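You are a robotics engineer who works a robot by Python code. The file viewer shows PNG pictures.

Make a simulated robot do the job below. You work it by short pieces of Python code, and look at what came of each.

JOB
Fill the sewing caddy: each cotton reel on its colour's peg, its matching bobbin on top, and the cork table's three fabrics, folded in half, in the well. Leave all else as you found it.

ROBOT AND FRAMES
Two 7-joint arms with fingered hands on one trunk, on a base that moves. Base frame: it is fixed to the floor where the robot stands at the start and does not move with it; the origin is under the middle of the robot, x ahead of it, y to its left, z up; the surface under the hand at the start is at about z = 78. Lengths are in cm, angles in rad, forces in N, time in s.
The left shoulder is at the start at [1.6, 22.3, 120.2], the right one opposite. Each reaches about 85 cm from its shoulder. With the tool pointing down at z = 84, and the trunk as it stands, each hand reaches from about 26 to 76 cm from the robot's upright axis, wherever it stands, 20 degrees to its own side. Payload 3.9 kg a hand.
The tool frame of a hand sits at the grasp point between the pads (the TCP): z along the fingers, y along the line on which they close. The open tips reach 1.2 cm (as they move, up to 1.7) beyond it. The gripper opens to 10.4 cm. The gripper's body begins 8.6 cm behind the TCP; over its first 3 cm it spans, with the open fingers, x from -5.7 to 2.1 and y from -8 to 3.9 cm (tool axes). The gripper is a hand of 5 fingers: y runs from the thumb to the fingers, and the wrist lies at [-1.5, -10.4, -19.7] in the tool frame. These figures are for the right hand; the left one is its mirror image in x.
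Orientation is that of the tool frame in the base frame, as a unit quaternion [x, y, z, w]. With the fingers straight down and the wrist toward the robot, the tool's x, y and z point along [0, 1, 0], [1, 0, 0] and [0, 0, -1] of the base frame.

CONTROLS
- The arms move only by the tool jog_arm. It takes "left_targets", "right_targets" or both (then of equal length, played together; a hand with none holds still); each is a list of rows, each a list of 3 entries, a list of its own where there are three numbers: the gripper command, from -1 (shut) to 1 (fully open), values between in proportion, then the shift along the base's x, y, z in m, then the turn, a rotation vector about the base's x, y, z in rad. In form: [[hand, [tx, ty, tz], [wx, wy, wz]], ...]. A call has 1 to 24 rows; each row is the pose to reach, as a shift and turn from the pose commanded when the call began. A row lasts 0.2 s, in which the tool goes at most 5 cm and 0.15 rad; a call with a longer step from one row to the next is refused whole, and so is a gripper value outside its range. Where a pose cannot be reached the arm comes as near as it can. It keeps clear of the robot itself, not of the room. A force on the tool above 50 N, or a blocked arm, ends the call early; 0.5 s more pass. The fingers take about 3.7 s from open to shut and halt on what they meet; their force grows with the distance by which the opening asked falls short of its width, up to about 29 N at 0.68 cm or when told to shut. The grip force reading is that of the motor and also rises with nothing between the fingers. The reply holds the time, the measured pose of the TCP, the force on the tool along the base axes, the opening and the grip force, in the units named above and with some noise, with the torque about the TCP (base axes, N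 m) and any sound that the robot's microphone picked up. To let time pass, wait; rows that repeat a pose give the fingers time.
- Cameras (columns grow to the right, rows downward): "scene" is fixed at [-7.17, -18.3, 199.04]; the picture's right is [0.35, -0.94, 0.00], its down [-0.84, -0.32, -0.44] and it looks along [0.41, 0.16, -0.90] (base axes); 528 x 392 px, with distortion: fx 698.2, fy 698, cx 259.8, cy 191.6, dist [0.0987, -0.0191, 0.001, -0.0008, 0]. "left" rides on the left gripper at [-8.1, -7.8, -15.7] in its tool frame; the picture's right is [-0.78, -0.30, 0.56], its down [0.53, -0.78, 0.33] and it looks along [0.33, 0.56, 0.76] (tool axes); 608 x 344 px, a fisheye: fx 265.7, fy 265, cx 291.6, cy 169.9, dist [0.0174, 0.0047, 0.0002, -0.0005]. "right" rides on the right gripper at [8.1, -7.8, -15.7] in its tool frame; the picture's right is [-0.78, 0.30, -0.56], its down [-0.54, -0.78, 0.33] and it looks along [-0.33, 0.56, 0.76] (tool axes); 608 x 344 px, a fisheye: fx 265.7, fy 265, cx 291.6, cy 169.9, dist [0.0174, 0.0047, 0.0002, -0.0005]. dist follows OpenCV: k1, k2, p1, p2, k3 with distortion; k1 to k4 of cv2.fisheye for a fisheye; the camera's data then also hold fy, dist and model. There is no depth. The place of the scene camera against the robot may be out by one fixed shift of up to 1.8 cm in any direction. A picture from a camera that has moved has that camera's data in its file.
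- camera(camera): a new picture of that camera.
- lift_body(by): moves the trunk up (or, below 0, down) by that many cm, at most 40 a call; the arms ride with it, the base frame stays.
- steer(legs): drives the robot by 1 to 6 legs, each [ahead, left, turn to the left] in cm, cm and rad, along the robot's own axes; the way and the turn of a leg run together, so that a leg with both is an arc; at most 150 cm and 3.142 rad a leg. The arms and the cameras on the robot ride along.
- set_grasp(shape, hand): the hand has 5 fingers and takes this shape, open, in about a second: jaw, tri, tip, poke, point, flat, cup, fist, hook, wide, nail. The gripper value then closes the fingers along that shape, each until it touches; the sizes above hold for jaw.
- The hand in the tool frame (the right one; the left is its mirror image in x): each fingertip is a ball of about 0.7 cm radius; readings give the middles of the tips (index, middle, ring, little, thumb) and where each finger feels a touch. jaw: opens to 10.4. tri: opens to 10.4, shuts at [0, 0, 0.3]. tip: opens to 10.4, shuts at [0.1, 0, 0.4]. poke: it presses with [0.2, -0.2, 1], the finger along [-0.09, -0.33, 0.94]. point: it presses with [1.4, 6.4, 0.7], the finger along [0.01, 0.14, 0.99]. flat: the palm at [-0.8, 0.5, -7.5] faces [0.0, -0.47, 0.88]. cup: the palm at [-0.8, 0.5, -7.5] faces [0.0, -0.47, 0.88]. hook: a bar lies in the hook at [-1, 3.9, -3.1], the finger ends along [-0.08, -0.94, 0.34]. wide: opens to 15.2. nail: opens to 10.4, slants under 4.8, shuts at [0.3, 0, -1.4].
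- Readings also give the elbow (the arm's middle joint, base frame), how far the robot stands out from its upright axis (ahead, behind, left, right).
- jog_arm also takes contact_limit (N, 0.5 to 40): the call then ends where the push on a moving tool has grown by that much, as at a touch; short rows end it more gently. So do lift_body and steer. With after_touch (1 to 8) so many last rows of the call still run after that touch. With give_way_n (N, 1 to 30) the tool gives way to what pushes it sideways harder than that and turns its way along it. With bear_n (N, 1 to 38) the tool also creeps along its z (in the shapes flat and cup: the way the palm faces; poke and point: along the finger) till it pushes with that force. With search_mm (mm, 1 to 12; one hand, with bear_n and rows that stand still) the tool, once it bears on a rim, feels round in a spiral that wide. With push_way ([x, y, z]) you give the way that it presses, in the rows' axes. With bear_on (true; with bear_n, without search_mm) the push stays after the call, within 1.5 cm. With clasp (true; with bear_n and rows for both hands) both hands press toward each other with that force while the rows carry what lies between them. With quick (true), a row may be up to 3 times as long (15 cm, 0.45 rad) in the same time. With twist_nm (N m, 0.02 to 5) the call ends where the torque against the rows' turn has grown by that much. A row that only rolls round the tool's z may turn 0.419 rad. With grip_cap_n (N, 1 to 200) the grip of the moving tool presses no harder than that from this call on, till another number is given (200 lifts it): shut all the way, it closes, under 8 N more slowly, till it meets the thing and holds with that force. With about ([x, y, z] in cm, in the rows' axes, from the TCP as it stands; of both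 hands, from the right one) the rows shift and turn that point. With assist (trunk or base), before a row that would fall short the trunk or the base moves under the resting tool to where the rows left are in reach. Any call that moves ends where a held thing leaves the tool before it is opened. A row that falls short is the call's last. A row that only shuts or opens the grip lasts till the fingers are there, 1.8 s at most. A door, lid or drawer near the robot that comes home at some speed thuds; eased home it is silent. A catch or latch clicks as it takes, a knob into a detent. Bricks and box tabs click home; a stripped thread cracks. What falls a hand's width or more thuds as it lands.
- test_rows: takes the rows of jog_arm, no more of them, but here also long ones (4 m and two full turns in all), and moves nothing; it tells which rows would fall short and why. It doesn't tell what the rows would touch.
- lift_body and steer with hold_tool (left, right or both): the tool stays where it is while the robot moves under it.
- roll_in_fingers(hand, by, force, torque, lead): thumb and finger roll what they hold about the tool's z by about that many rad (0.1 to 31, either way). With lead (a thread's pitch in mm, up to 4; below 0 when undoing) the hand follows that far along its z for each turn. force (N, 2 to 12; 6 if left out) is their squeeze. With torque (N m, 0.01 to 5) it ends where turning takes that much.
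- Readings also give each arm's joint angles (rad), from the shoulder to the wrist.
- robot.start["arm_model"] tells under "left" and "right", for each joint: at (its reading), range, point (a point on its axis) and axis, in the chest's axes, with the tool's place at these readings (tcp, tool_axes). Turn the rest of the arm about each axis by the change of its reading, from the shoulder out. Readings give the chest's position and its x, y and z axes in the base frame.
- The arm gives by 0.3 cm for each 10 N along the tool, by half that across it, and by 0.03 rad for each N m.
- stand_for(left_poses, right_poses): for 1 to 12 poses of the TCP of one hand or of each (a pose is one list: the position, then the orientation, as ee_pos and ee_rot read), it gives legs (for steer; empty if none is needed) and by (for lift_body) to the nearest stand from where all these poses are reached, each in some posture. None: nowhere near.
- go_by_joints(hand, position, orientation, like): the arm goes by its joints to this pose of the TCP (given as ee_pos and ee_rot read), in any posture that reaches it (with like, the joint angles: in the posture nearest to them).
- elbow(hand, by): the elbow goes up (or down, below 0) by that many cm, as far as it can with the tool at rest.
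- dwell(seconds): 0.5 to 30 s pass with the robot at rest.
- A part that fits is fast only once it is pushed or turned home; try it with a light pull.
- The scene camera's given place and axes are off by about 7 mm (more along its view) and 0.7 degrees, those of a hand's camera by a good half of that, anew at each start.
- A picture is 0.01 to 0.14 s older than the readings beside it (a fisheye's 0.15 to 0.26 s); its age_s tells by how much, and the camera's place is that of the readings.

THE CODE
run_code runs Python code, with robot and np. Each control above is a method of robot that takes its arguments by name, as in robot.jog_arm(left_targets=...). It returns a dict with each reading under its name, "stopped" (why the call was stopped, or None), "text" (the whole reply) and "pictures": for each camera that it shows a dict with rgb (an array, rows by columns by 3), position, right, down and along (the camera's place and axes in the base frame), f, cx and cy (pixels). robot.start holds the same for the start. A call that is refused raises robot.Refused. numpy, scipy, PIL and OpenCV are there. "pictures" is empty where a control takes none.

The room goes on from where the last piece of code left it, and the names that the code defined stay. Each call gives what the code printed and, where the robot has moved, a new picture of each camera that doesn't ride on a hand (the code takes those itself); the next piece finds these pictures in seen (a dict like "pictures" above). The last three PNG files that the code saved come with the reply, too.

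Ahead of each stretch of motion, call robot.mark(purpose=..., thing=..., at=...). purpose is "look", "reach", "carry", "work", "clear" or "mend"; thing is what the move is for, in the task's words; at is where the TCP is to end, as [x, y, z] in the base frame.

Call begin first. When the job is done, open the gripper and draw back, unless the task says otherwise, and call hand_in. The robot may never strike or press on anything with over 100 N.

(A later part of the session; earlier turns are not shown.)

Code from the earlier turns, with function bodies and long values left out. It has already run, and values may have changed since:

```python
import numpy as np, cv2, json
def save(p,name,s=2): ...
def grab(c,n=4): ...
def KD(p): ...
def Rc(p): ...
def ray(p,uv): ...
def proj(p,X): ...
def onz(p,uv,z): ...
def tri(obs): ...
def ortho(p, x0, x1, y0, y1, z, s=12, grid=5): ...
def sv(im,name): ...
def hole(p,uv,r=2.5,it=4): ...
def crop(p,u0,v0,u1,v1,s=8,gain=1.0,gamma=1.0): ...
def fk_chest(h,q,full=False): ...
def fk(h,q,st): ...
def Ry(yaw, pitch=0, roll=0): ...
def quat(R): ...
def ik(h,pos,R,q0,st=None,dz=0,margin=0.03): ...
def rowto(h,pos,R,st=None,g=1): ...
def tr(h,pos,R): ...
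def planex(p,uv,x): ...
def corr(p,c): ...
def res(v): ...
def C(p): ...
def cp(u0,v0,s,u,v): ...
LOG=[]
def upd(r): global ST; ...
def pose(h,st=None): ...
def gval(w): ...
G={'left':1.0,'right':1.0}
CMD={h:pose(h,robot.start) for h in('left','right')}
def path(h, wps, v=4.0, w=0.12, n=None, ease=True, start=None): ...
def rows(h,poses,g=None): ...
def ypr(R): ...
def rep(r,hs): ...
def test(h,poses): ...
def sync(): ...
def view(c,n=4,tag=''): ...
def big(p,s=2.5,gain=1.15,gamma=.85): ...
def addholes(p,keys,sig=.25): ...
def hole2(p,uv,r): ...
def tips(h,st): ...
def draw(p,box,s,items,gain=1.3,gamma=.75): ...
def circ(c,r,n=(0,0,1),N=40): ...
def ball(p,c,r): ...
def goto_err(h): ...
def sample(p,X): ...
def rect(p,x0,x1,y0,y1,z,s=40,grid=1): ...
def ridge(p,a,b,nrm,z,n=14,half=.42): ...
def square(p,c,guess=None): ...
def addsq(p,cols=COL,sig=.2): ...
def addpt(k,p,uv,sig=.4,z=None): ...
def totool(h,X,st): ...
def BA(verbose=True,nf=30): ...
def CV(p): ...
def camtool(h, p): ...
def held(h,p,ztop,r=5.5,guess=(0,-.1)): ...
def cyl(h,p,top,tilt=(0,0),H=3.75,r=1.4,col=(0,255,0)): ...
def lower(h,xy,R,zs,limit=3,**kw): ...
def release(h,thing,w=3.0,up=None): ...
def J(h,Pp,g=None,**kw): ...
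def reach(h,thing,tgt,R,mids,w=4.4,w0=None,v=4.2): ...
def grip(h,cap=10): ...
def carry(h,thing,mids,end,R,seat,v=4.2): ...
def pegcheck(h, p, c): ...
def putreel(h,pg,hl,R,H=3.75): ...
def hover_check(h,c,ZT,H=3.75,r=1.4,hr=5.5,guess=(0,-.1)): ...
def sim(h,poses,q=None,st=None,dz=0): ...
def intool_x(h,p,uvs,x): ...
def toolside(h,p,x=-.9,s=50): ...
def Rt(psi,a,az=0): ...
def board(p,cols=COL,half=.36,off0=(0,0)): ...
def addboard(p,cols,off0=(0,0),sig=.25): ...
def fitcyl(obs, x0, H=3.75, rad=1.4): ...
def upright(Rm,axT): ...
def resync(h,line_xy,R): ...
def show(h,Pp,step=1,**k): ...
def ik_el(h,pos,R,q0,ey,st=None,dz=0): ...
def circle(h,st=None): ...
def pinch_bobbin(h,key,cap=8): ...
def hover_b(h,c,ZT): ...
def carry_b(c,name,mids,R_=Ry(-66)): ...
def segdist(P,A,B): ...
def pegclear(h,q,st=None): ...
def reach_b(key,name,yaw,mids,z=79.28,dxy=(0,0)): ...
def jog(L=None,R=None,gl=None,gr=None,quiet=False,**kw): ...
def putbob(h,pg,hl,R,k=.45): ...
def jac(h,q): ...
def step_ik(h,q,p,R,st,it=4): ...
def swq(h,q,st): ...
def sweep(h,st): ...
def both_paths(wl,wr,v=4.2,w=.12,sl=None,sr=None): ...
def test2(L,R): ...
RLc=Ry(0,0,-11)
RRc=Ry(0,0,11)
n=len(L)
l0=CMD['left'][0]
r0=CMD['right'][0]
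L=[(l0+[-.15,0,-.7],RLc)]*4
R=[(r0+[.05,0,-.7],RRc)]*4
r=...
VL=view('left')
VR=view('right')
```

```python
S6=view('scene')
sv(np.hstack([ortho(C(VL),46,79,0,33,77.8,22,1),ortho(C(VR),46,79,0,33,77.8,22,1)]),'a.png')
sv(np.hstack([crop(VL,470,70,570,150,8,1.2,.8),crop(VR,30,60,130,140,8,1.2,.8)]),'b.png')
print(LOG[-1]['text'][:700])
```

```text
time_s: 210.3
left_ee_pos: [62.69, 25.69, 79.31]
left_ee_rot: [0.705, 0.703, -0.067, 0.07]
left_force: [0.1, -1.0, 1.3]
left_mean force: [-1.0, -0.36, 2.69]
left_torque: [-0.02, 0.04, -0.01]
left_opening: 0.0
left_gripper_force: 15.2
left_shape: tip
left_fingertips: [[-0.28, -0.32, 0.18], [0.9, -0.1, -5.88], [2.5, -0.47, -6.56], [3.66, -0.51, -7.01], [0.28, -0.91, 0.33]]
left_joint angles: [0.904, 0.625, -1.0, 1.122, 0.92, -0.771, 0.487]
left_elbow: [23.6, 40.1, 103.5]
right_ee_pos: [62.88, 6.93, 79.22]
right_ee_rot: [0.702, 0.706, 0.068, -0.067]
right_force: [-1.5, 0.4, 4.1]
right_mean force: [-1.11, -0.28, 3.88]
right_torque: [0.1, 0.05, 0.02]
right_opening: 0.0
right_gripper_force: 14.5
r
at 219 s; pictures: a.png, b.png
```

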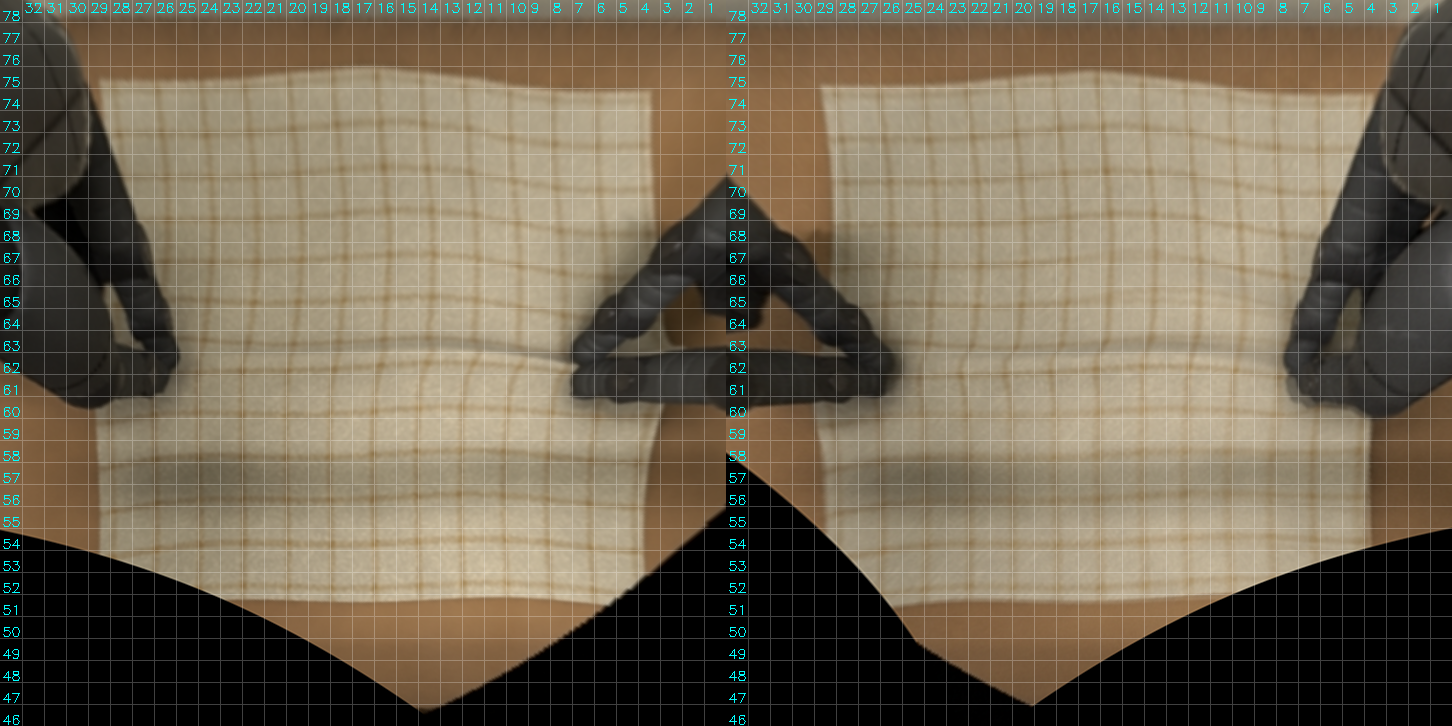

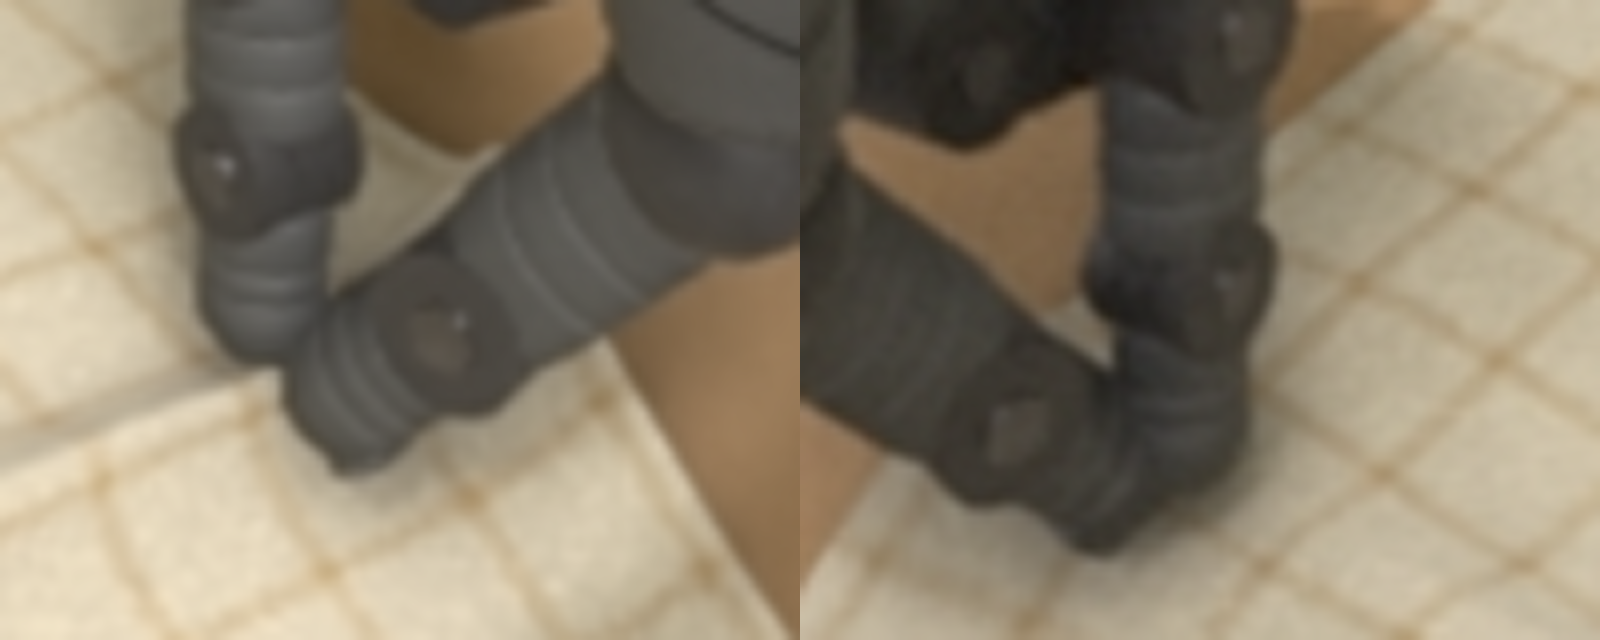

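```python
robot.mark(purpose='carry',thing='cream checked fabric',at=[62.7,25.7,82.3])
l0,Rl=CMD['left'];r0,Rr_=CMD['right']
r=jog(L=[(l0+[0,0,z],Rl) for z in(.6,1.4,2.3,3)],R=[(r0+[0,0,z],Rr_) for z in(.6,1.4,2.3,3)])
print(r['left_fingertips'],r['right_fingertips'])
VL=view('left',2);VR=view('right',2)
sv(np.vstack([big(VL,2),big(VR,2)]),'b.png')
```

```text
left pos [62.69, 25.68, 81.6] ypr [ -0.1   0.3 -11.1] F [0.1, -0.2, -0.1] open 0.0 gf 14.8 elb [23.6, 40.9, 104.3] q [0.925, 0.653, -0.993, 1.182, 0.918, -0.822, 0.513]
right pos [62.92, 6.89, 81.45] ypr [ 0.2  0.  11. ] F [-0.5, -0.4, 0.3] open 0.0 gf 15.4 elb [30.3, -19.1, 104.5] q [1.07, -0.042, -1.197, 0.834, 0.513, -0.932, 1.023]
  t 220.4 stopped: stopped in row 4 (right hand): the held thing left the tool; the commanded pose is now the measured one {"left joints allow a turn about the tool's z of": [1.047, -1.571], "right joints allow a turn about the tool's z of": [0.524, -0.698], 'stops so far': 1, 'stopped in row 4 (right hand)': 'the held thing left the tool; the commanded pose is now the measured one'} chest [-2.11, 0.18, 120.19]
[[-0.27, -0.2, 0.23], [0.9, -0.1, -5.88], [2.5, -0.47, -6.56], [3.66, -0.51, -7.01], [0.28, -0.91, 0.33]] [[0.37, -0.71, -0.02], [-0.83, -0.16, -5.91], [-2.5, -0.47, -6.46], [-3.7, -0.43, -7.0], [-0.45, -1.07, 0.25]]
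at 221 s; pictures: scene, b.png
```

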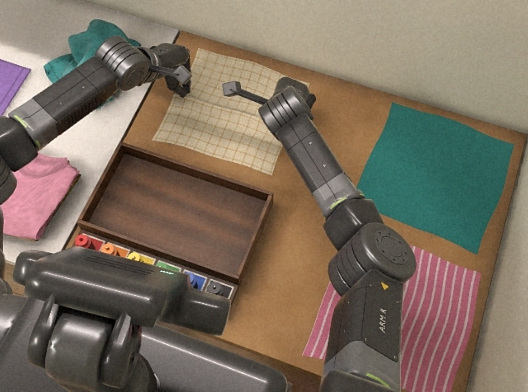

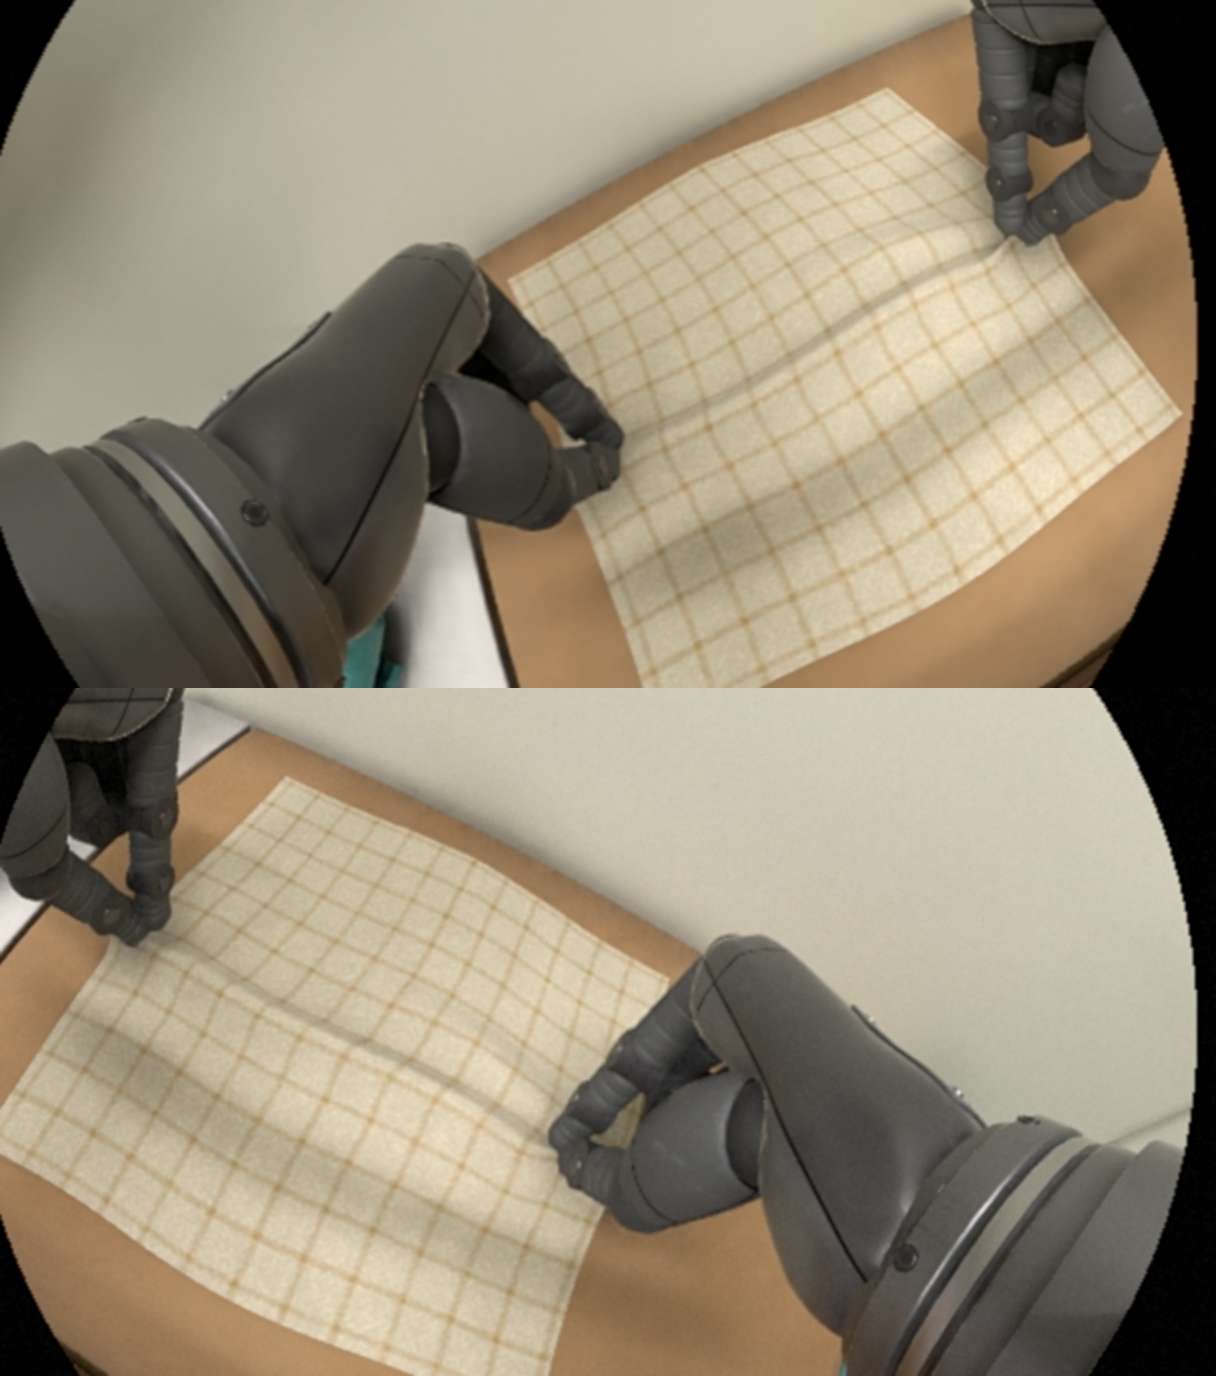

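```python
VL=view('left',3);VR=view('right',3)
sv(np.hstack([crop(VL,460,70,570,170,7,1.2,.8),crop(VR,20,70,130,170,7,1.2,.8)]),'b.png')
sv(np.hstack([ortho(C(VL),46,79,0,33,77.8,22,1),ortho(C(VR),46,79,0,33,77.8,22,1)]),'a.png')
```

```text
at 221 s; pictures: b.png, a.png
```

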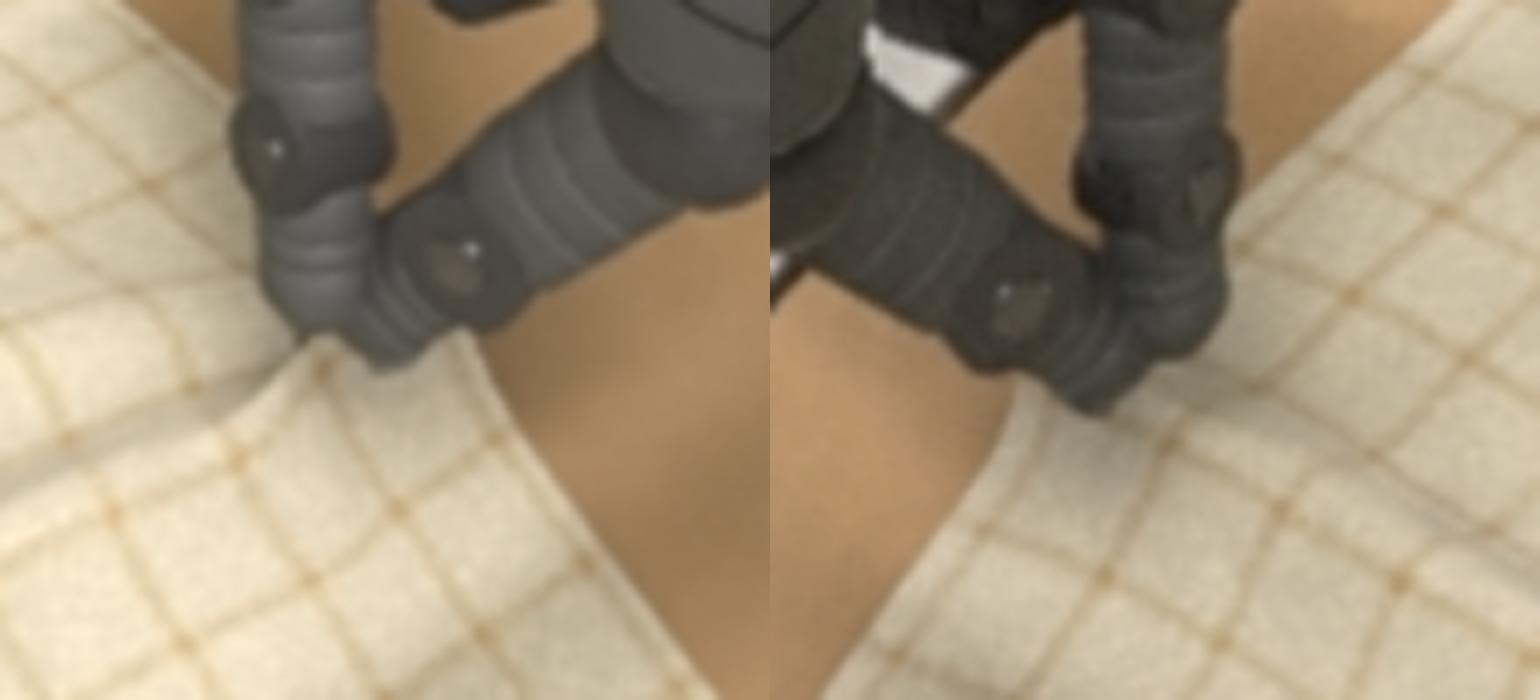

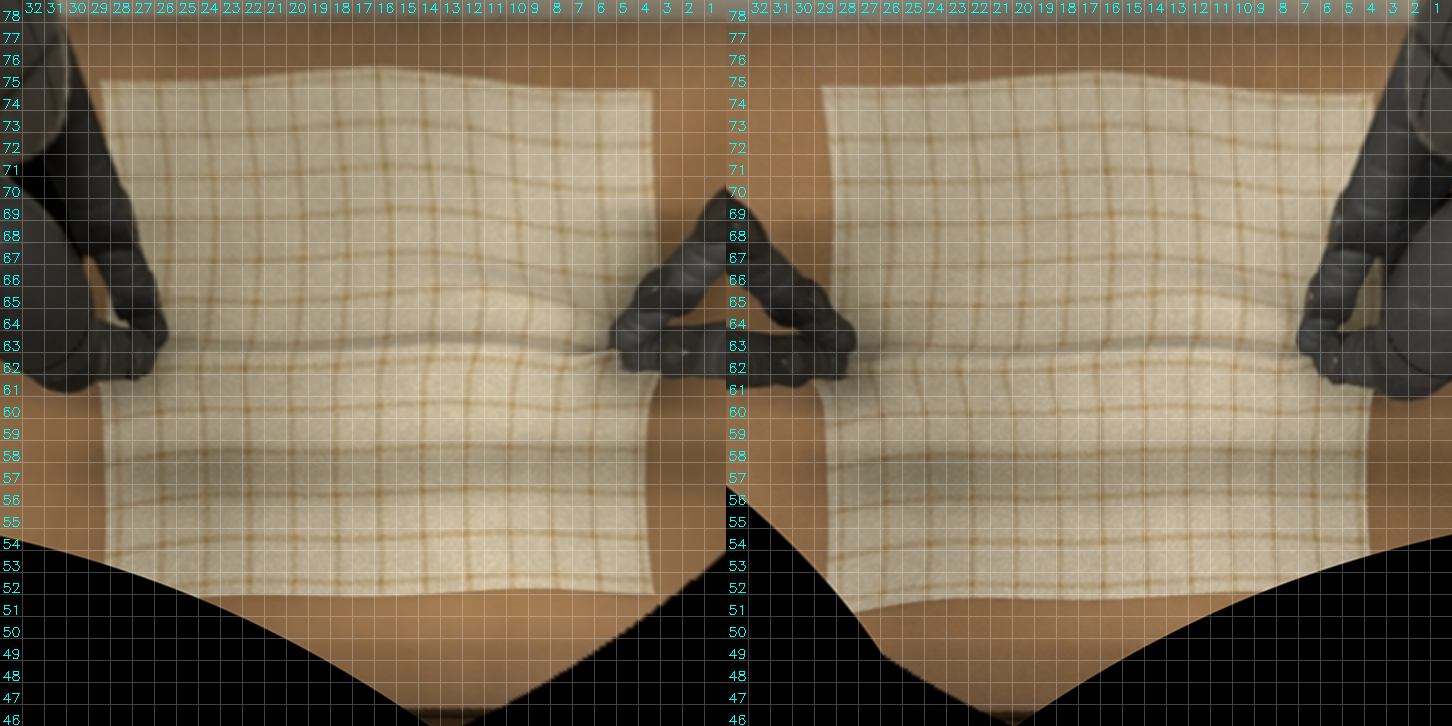

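```python
robot.mark(purpose='work',thing='cream checked fabric',at=[62.7,25.7,88])
l0,Rl=CMD['left'];r0,Rr_=CMD['right']
print(l0,r0)
l0=pose('left')[0];CMD['left']=pose('left')
zs=(82.4,83.8,85.4,87,88)
r=jog(L=[(np.r_[l0[:2],z],Rl) for z in zs],R=[(np.r_[r0[:2],z],Rr_) for z in zs])
print(r['left_fingertips'],r['right_fingertips'])
VL=view('left',2);VR=view('right',2)
sv(np.vstack([big(VL,2),big(VR,2)]),'b.png')
```

```text
[62.69 25.68 81.6 ] [62.92  6.89 81.45]
left pos [62.73, 25.7, 87.96] ypr [ -0.1   0.3 -11.1] F [0.1, -0.2, 0.0] open 0.0 gf 2.8 elb [23.9, 42.2, 106.5] q [0.998, 0.702, -0.963, 1.297, 0.942, -0.962, 0.548]
right pos [62.87, 6.84, 88.02] ypr [ 0.2 -0.1 11.1] F [0.0, -0.5, 0.1] open 0.0 gf 2.8 elb [31.8, -21.1, 107.4] q [1.173, 0.019, -1.227, 0.991, 0.606, -1.073, 1.059]
  t 222.3 stopped: None {"left joints allow a turn about the tool's z of": [1.222, -1.745], "right joints allow a turn about the tool's z of": [0.698, -1.222], 'stops so far': 1} chest [-2.1, 0.18, 120.2]
[[-0.29, 0.2, 0.43], [1.01, -0.27, -5.42], [2.51, -0.6, -6.15], [3.69, -0.72, -6.64], [0.24, -0.88, 0.19]] [[0.32, 0.2, 0.39], [-0.79, -0.38, -5.25], [-2.5, -0.64, -5.97], [-3.58, -0.68, -6.69], [-0.06, -0.9, 0.33]]
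at 225 s; pictures: scene, b.png
```

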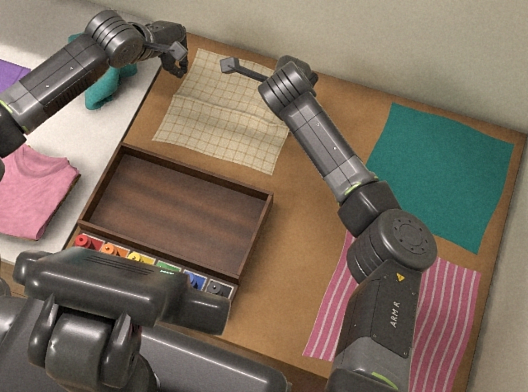

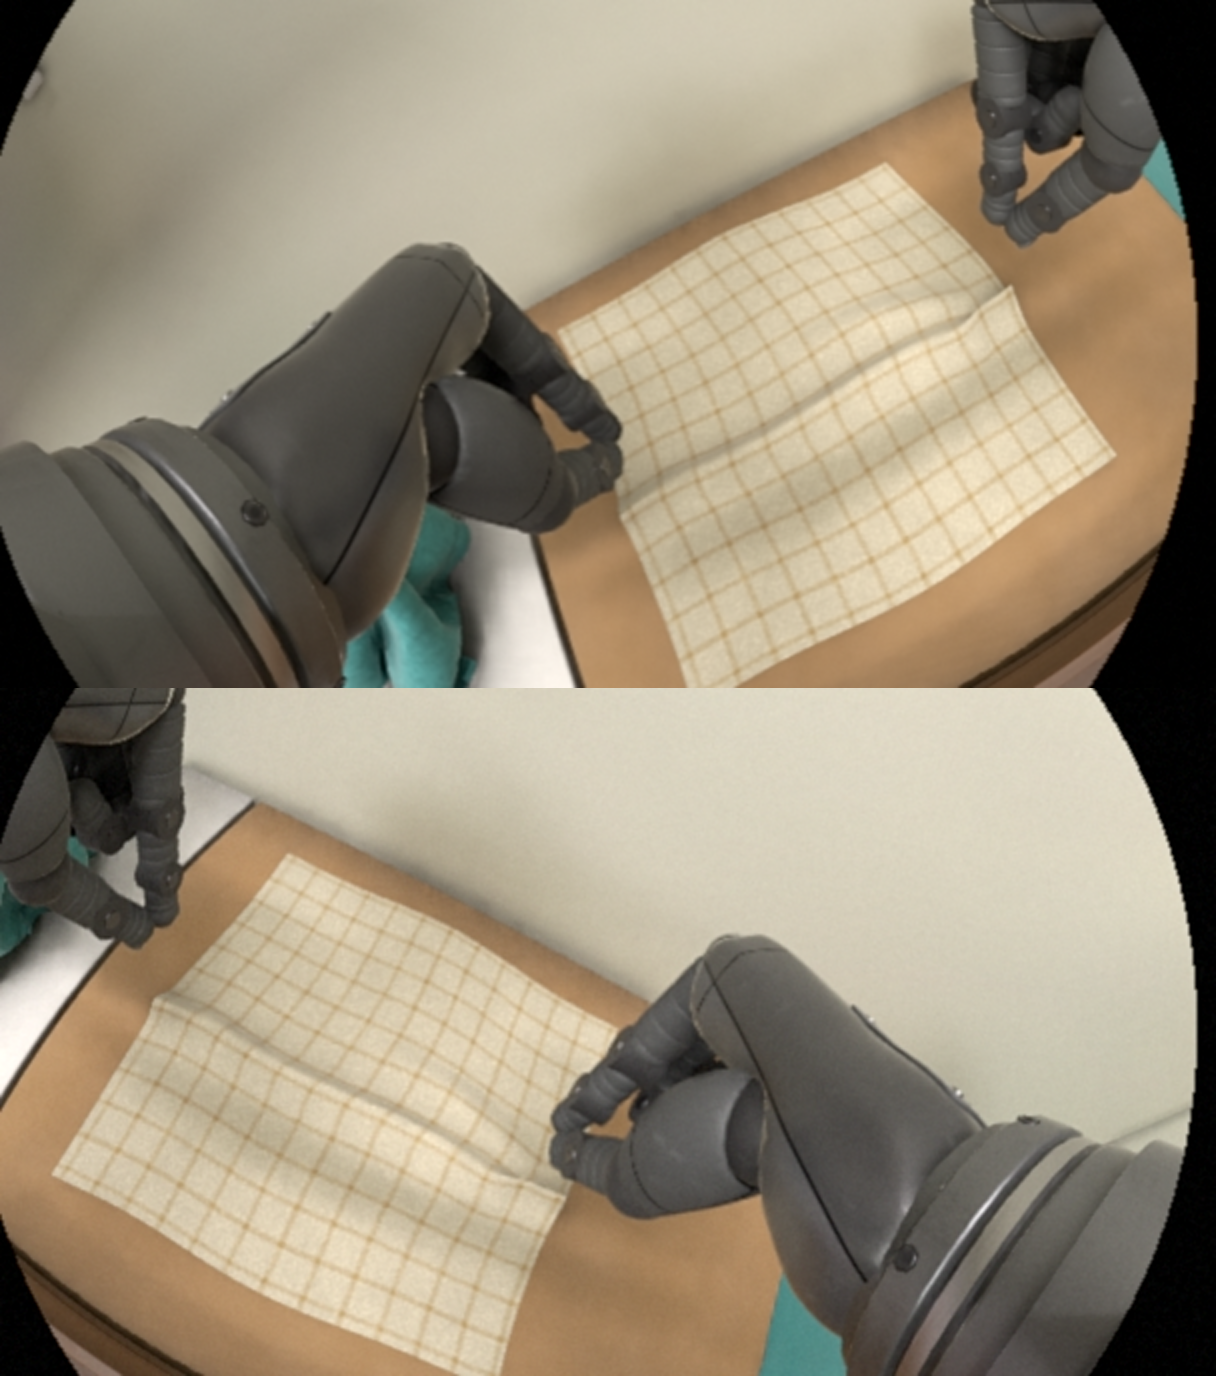

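```python
robot.mark(purpose='mend',thing='cream checked fabric',at=[63.3,25.8,79.3])
r=upd(robot.set_grasp(shape='jaw',hand='left'));r=upd(robot.set_grasp(shape='jaw',hand='right'));G['left']=G['right']=1
RLc=Ry(-8,-1,-4.5);RRc=Ry(8,-1,4.5)
pl=np.array([63.35,25.7,80.1]);pr=np.array([63.35,7.0,80.0])
L,R=both_paths([(pl,RLc)],[(pr,RRc)],v=1.3)
t=test2(L,R);print(len(L),t);s=show('right',R,2)
if 'every' in t:
    r=jog(L=L,R=R,gl=gval(6.3),gr=gval(6.3));print(r['left_fingertips'],r['right_fingertips'])
    VL=view('left',2);VR=view('right',2)
    sv(np.vstack([big(VL,2),big(VR,2)]),'b.png')
```

```text
8 every row is in reach
every row is in reach err 0.0 min y -20.5 min z 106.2 [[32.0, -20.0, 107.0], [32.0, -19.0, 107.0], [31.0, -18.0, 106.0], [31.0, -17.0, 106.0]] [ 1.13 -0.12 -1.29  0.64  0.64 -0.86  0.81]
left pos [63.36, 25.75, 80.05] ypr [-8.1 -0.8 -4.3] F [0.1, 0.3, 0.0] open 6.42 gf 0.0 elb [25.0, 39.2, 104.5] q [0.963, 0.593, -1.031, 1.075, 0.948, -0.826, 0.3]
right pos [63.32, 6.98, 79.99] ypr [ 7.8 -0.8  4.6] F [0.0, -0.2, 0.3] open 6.35 gf 0.0 elb [31.4, -17.0, 107.3] q [1.178, -0.103, -1.449, 0.663, 0.757, -0.826, 0.883]
  t 231.0 stopped: None {"left joints allow a turn about the tool's z of": [0.698, -1.571], "right joints allow a turn about the tool's z of": [0.349, -0.524], 'stops so far': 1} chest [-2.09, 0.19, 120.2]
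[[-0.64, 3.9, 0.43], [1.06, 3.87, 0.41], [2.68, 3.98, 0.11], [4.31, 4.09, -1.2], [0.01, -3.89, 0.31]] [[0.59, 3.89, 0.45], [-1.11, 3.84, 0.39], [-2.67, 3.93, 0.04], [-4.26, 4.04, -1.22], [-0.05, -3.95, 0.34]]
at 231 s; pictures: scene, b.png
```

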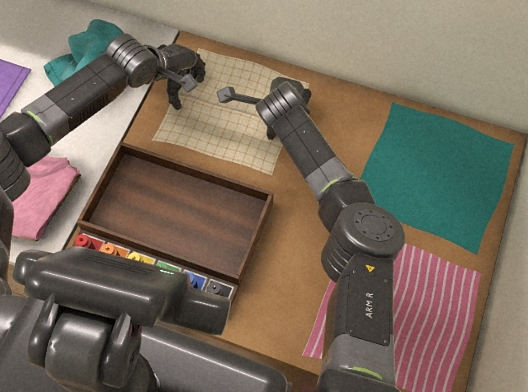

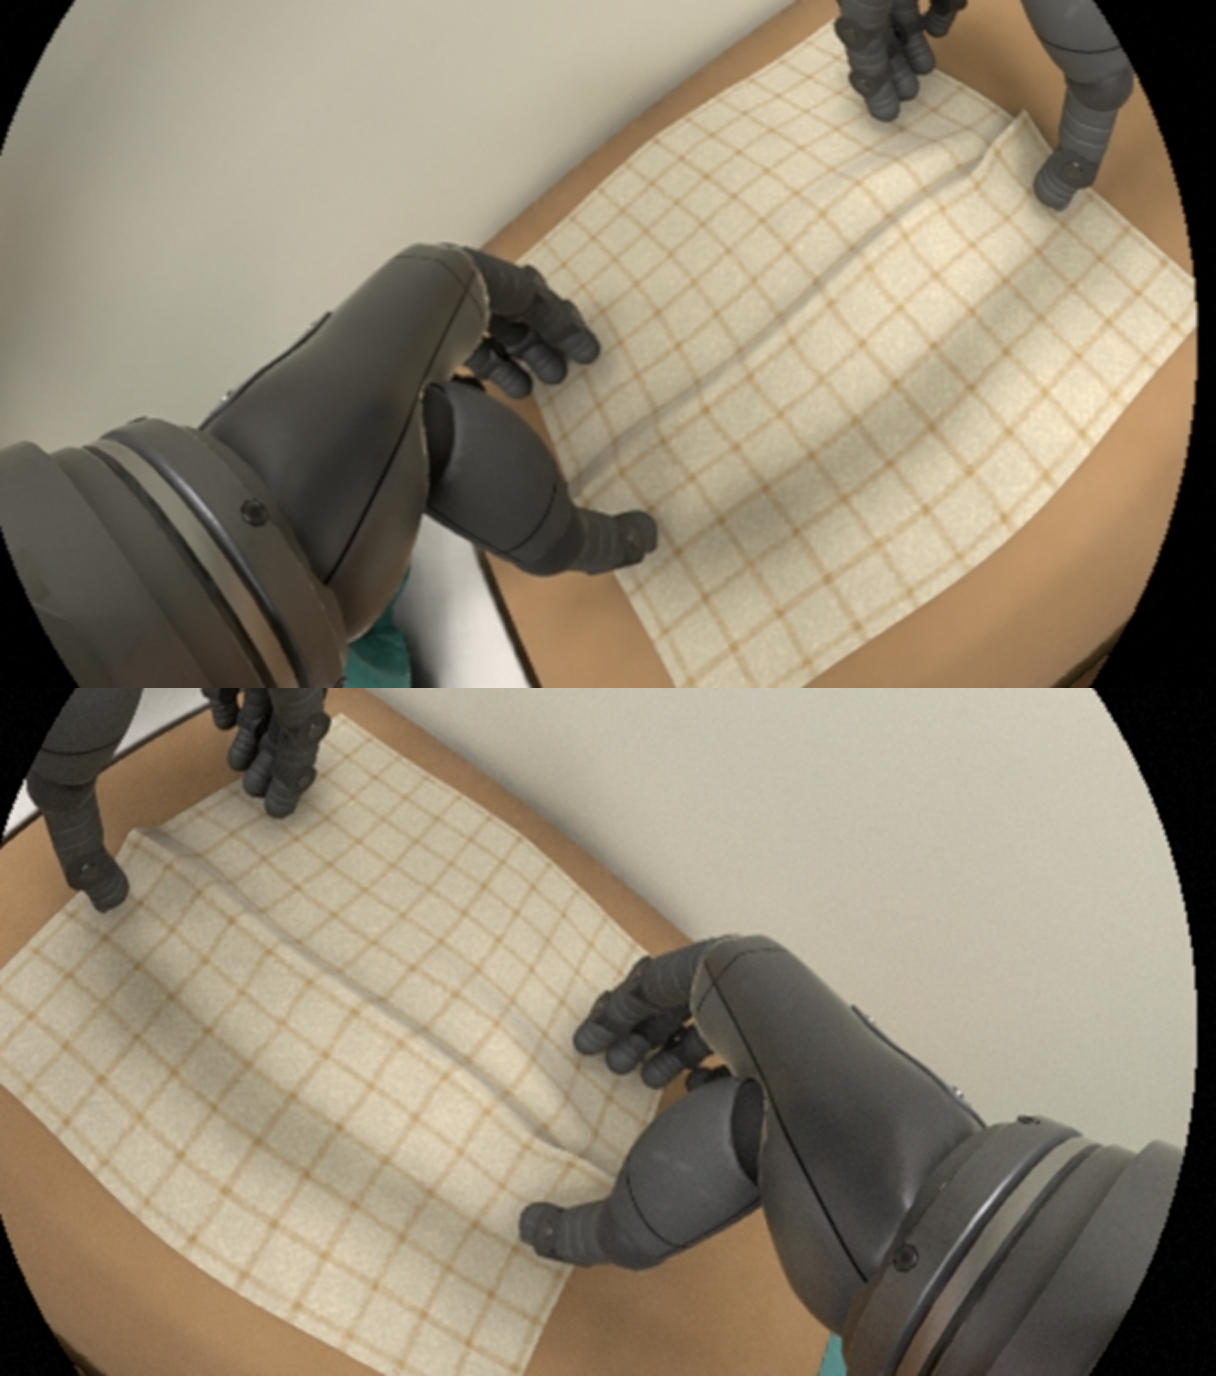

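```python
robot.mark(purpose='work',thing='cream checked fabric',at=[63.3,25.7,79.2])
l0=CMD['left'][0]-[0,0,.5];r0=CMD['right'][0]-[0,0,.5]
r=jog(L=[(l0,RLc)]*7,R=[(r0,RRc)]*7,gl=[G['left']]*5+[-1]*2,gr=[G['right']]*5+[-1]*2,bear_n=6,push_way=[0,0,-1],grip_cap_n=15)
print(r['left_fingertips'],r['right_fingertips'])
VL=view('left',2);VR=view('right',2)
sv(np.vstack([big(VL,2),big(VR,2)]),'b.png')
sv(np.hstack([ortho(C(VL),46,79,0,33,77.8,22,1),ortho(C(VR),46,79,0,33,77.8,22,1)]),'a.png')
```

```text
left pos [63.54, 25.56, 79.27] ypr [-8.1 -0.3 -4.4] F [2.2, -2.3, 4.1] open 1.18 gf 15.4 elb [25.0, 38.8, 104.1] q [0.953, 0.578, -1.03, 1.047, 0.944, -0.796, 0.29]
right pos [63.44, 7.11, 79.22] ypr [ 7.9 -0.7  4.7] F [0.8, 1.0, 5.2] open 1.27 gf 15.3 elb [31.1, -16.1, 107.1] q [1.166, -0.129, -1.443, 0.604, 0.759, -0.794, 0.859]
  t 235.6 stopped: None {'left_mean force': [1.35, -0.7, 5.33], 'right_mean force': [0.81, -0.37, 5.65], "left joints allow a turn about the tool's z of": [0.698, -1.571], "right joints allow a turn about the tool's z of": [0.349, -0.349], 'stops so far': 1} chest [-2.17, 0.13, 120.2]
[[-0.9, -0.15, 0.35], [1.03, 3.33, 0.27], [2.7, 1.16, -0.04], [4.4, 1.4, -1.2], [0.15, 0.38, -0.23]] [[0.15, 0.48, 0.44], [-1.05, 3.11, 0.29], [-2.72, 1.25, -0.11], [-4.37, 3.97, -1.23], [-0.3, -1.0, 0.26]]
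at 236 s; pictures: scene, b.png, a.png
```

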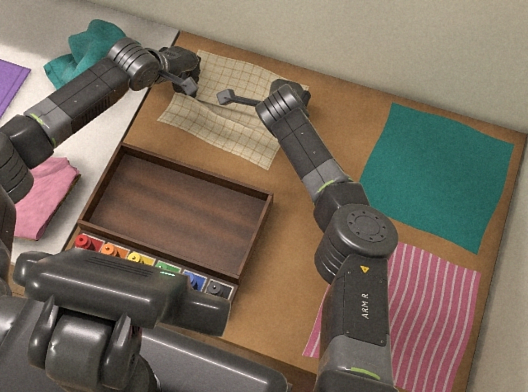

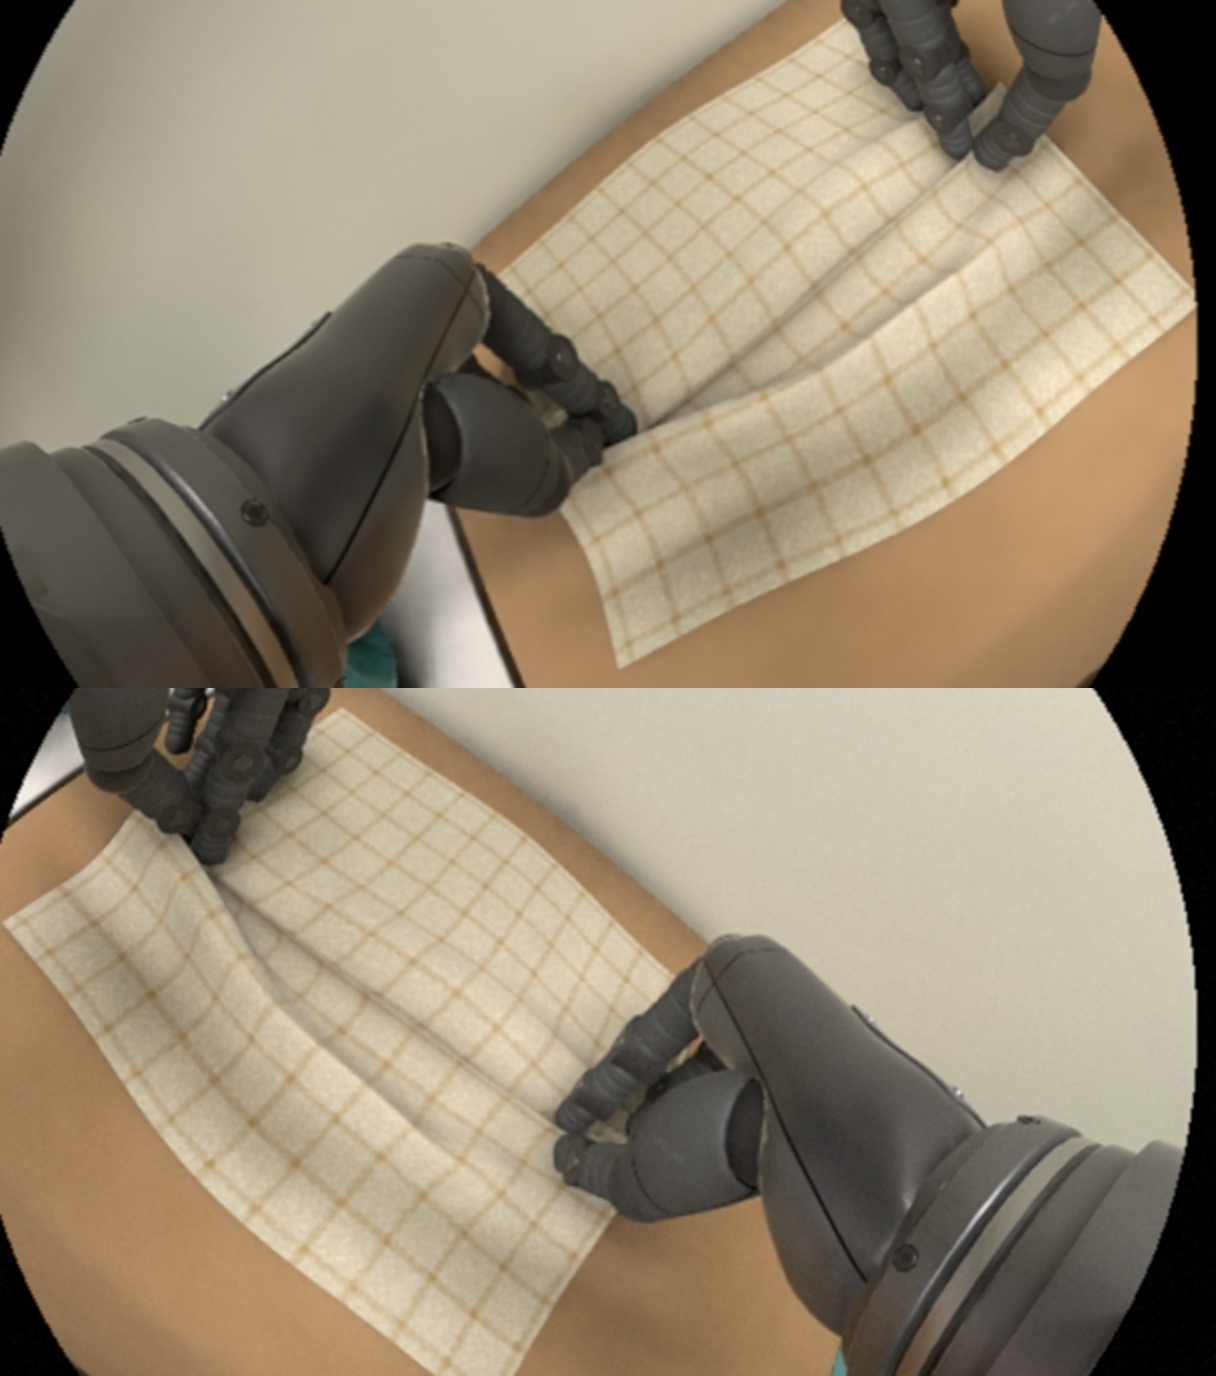

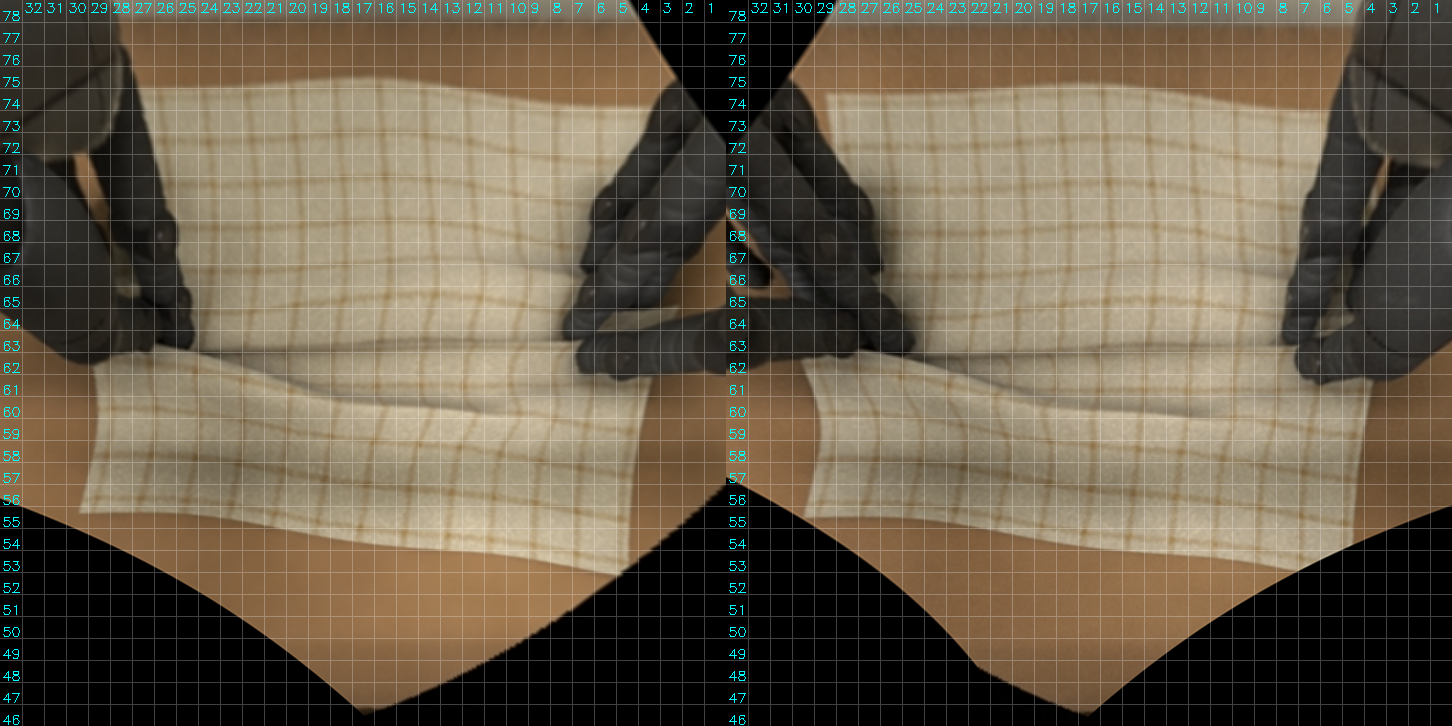

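```python
VL=view('left',3);VR=view('right',3)
sv(np.hstack([crop(VL,420,0,540,110,6.5,1.4,.7),crop(VR,40,0,160,110,6.5,1.4,.7)]),'b.png')
sv(np.hstack([crop(VL,230,140,350,260,6.5,1.5,.7),crop(VR,250,150,370,270,6.5,1.5,.7)]),'a.png')
```

```text
at 236 s; pictures: b.png, a.png
```

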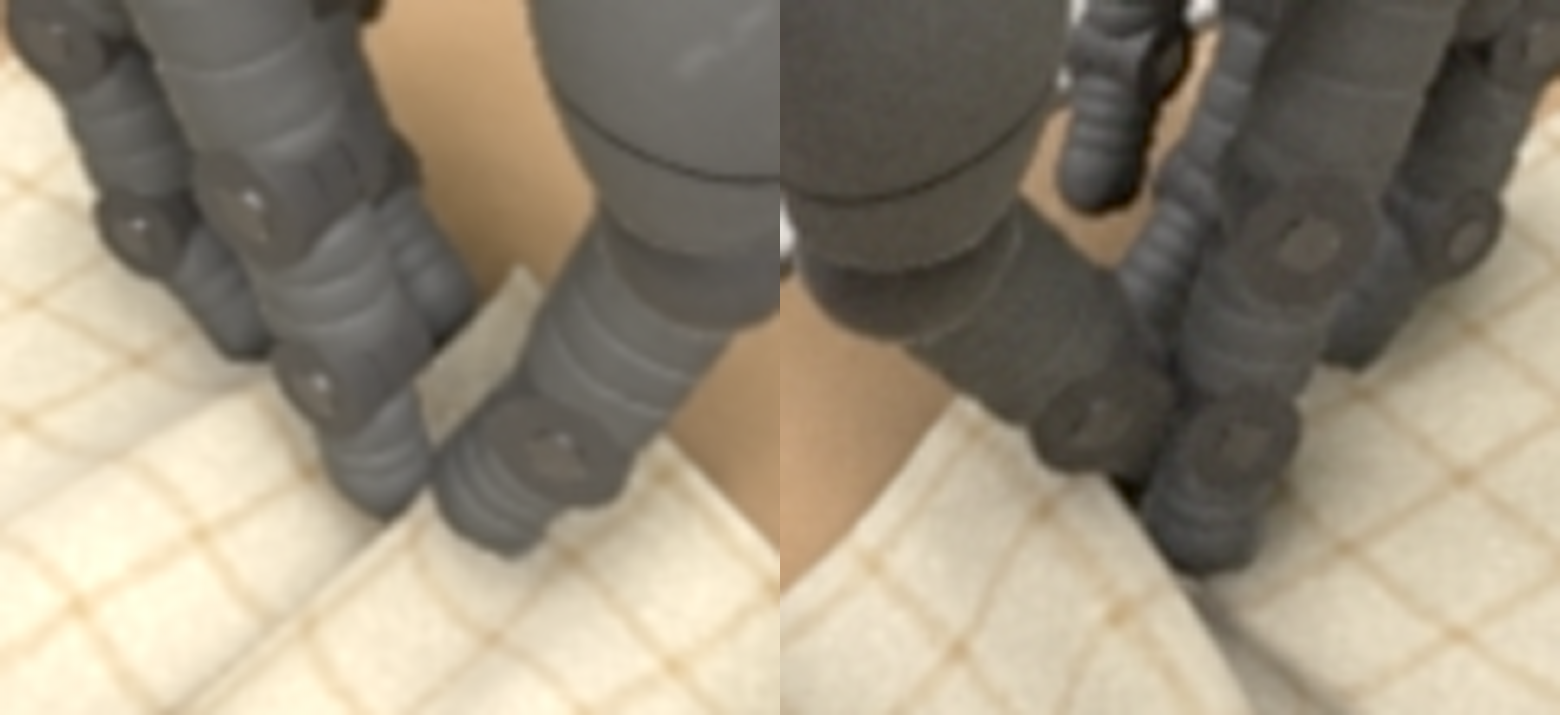

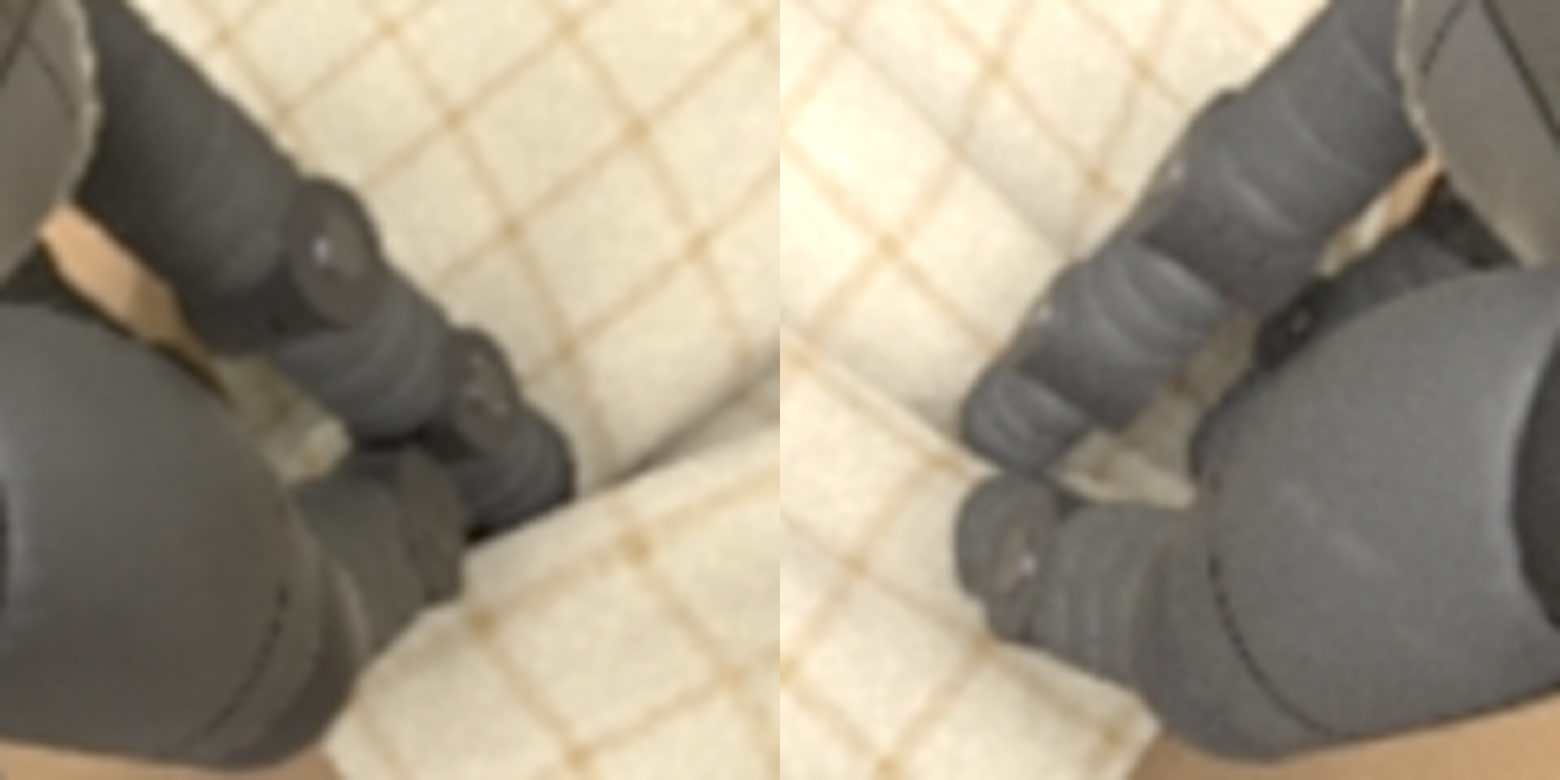

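```python
l0,Rl=CMD['left'];r0,Rr_=CMD['right']
zs=(.25,.45,.5,.5,.5,.5,.5)
r=jog(L=[(l0+[0,0,z],Rl) for z in zs],R=[(r0+[0,0,z],Rr_) for z in zs])
print(r['left_fingertips'],r['right_fingertips'])
VL=view('left',2);VR=view('right',2)
sv(np.hstack([crop(VL,420,0,540,110,6.5,1.4,.7),crop(VR,40,0,160,110,6.5,1.4,.7)]),'b.png')
sv(np.hstack([crop(VL,230,140,350,260,6.5,1.5,.7),crop(VR,250,150,370,270,6.5,1.5,.7)]),'a.png')
```

```text
left pos [63.4, 25.65, 79.44] ypr [-8.  -0.8 -4.4] F [-0.1, -2.6, 0.9] open 0.84 gf 14.8 elb [25.0, 38.9, 104.2] q [0.956, 0.583, -1.03, 1.056, 0.946, -0.813, 0.293]
right pos [63.37, 7.08, 79.48] ypr [ 7.8 -0.9  4.5] F [-0.2, 2.6, 0.1] open 1.24 gf 14.7 elb [31.2, -16.4, 107.1] q [1.169, -0.119, -1.442, 0.627, 0.757, -0.81, 0.866]
  t 237.5 stopped: None {'left_mean force': [0.0, -2.44, 1.02], 'right_mean force': [-0.28, 2.38, 0.1], "left joints allow a turn about the tool's z of": [0.698, -1.571], "right joints allow a turn about the tool's z of": [0.349, -0.349], 'stops so far': 1} chest [-2.11, 0.18, 120.2]
[[-0.84, -0.21, 0.25], [1.13, 2.89, 0.3], [2.67, 1.02, 0.02], [4.34, 1.35, -1.16], [0.24, 0.57, -0.24]] [[0.15, 0.48, 0.44], [-1.05, 3.11, 0.29], [-2.72, 1.25, -0.11], [-4.3, 3.31, -1.26], [-0.3, -1.0, 0.26]]
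at 238 s; pictures: scene, b.png, a.png
```

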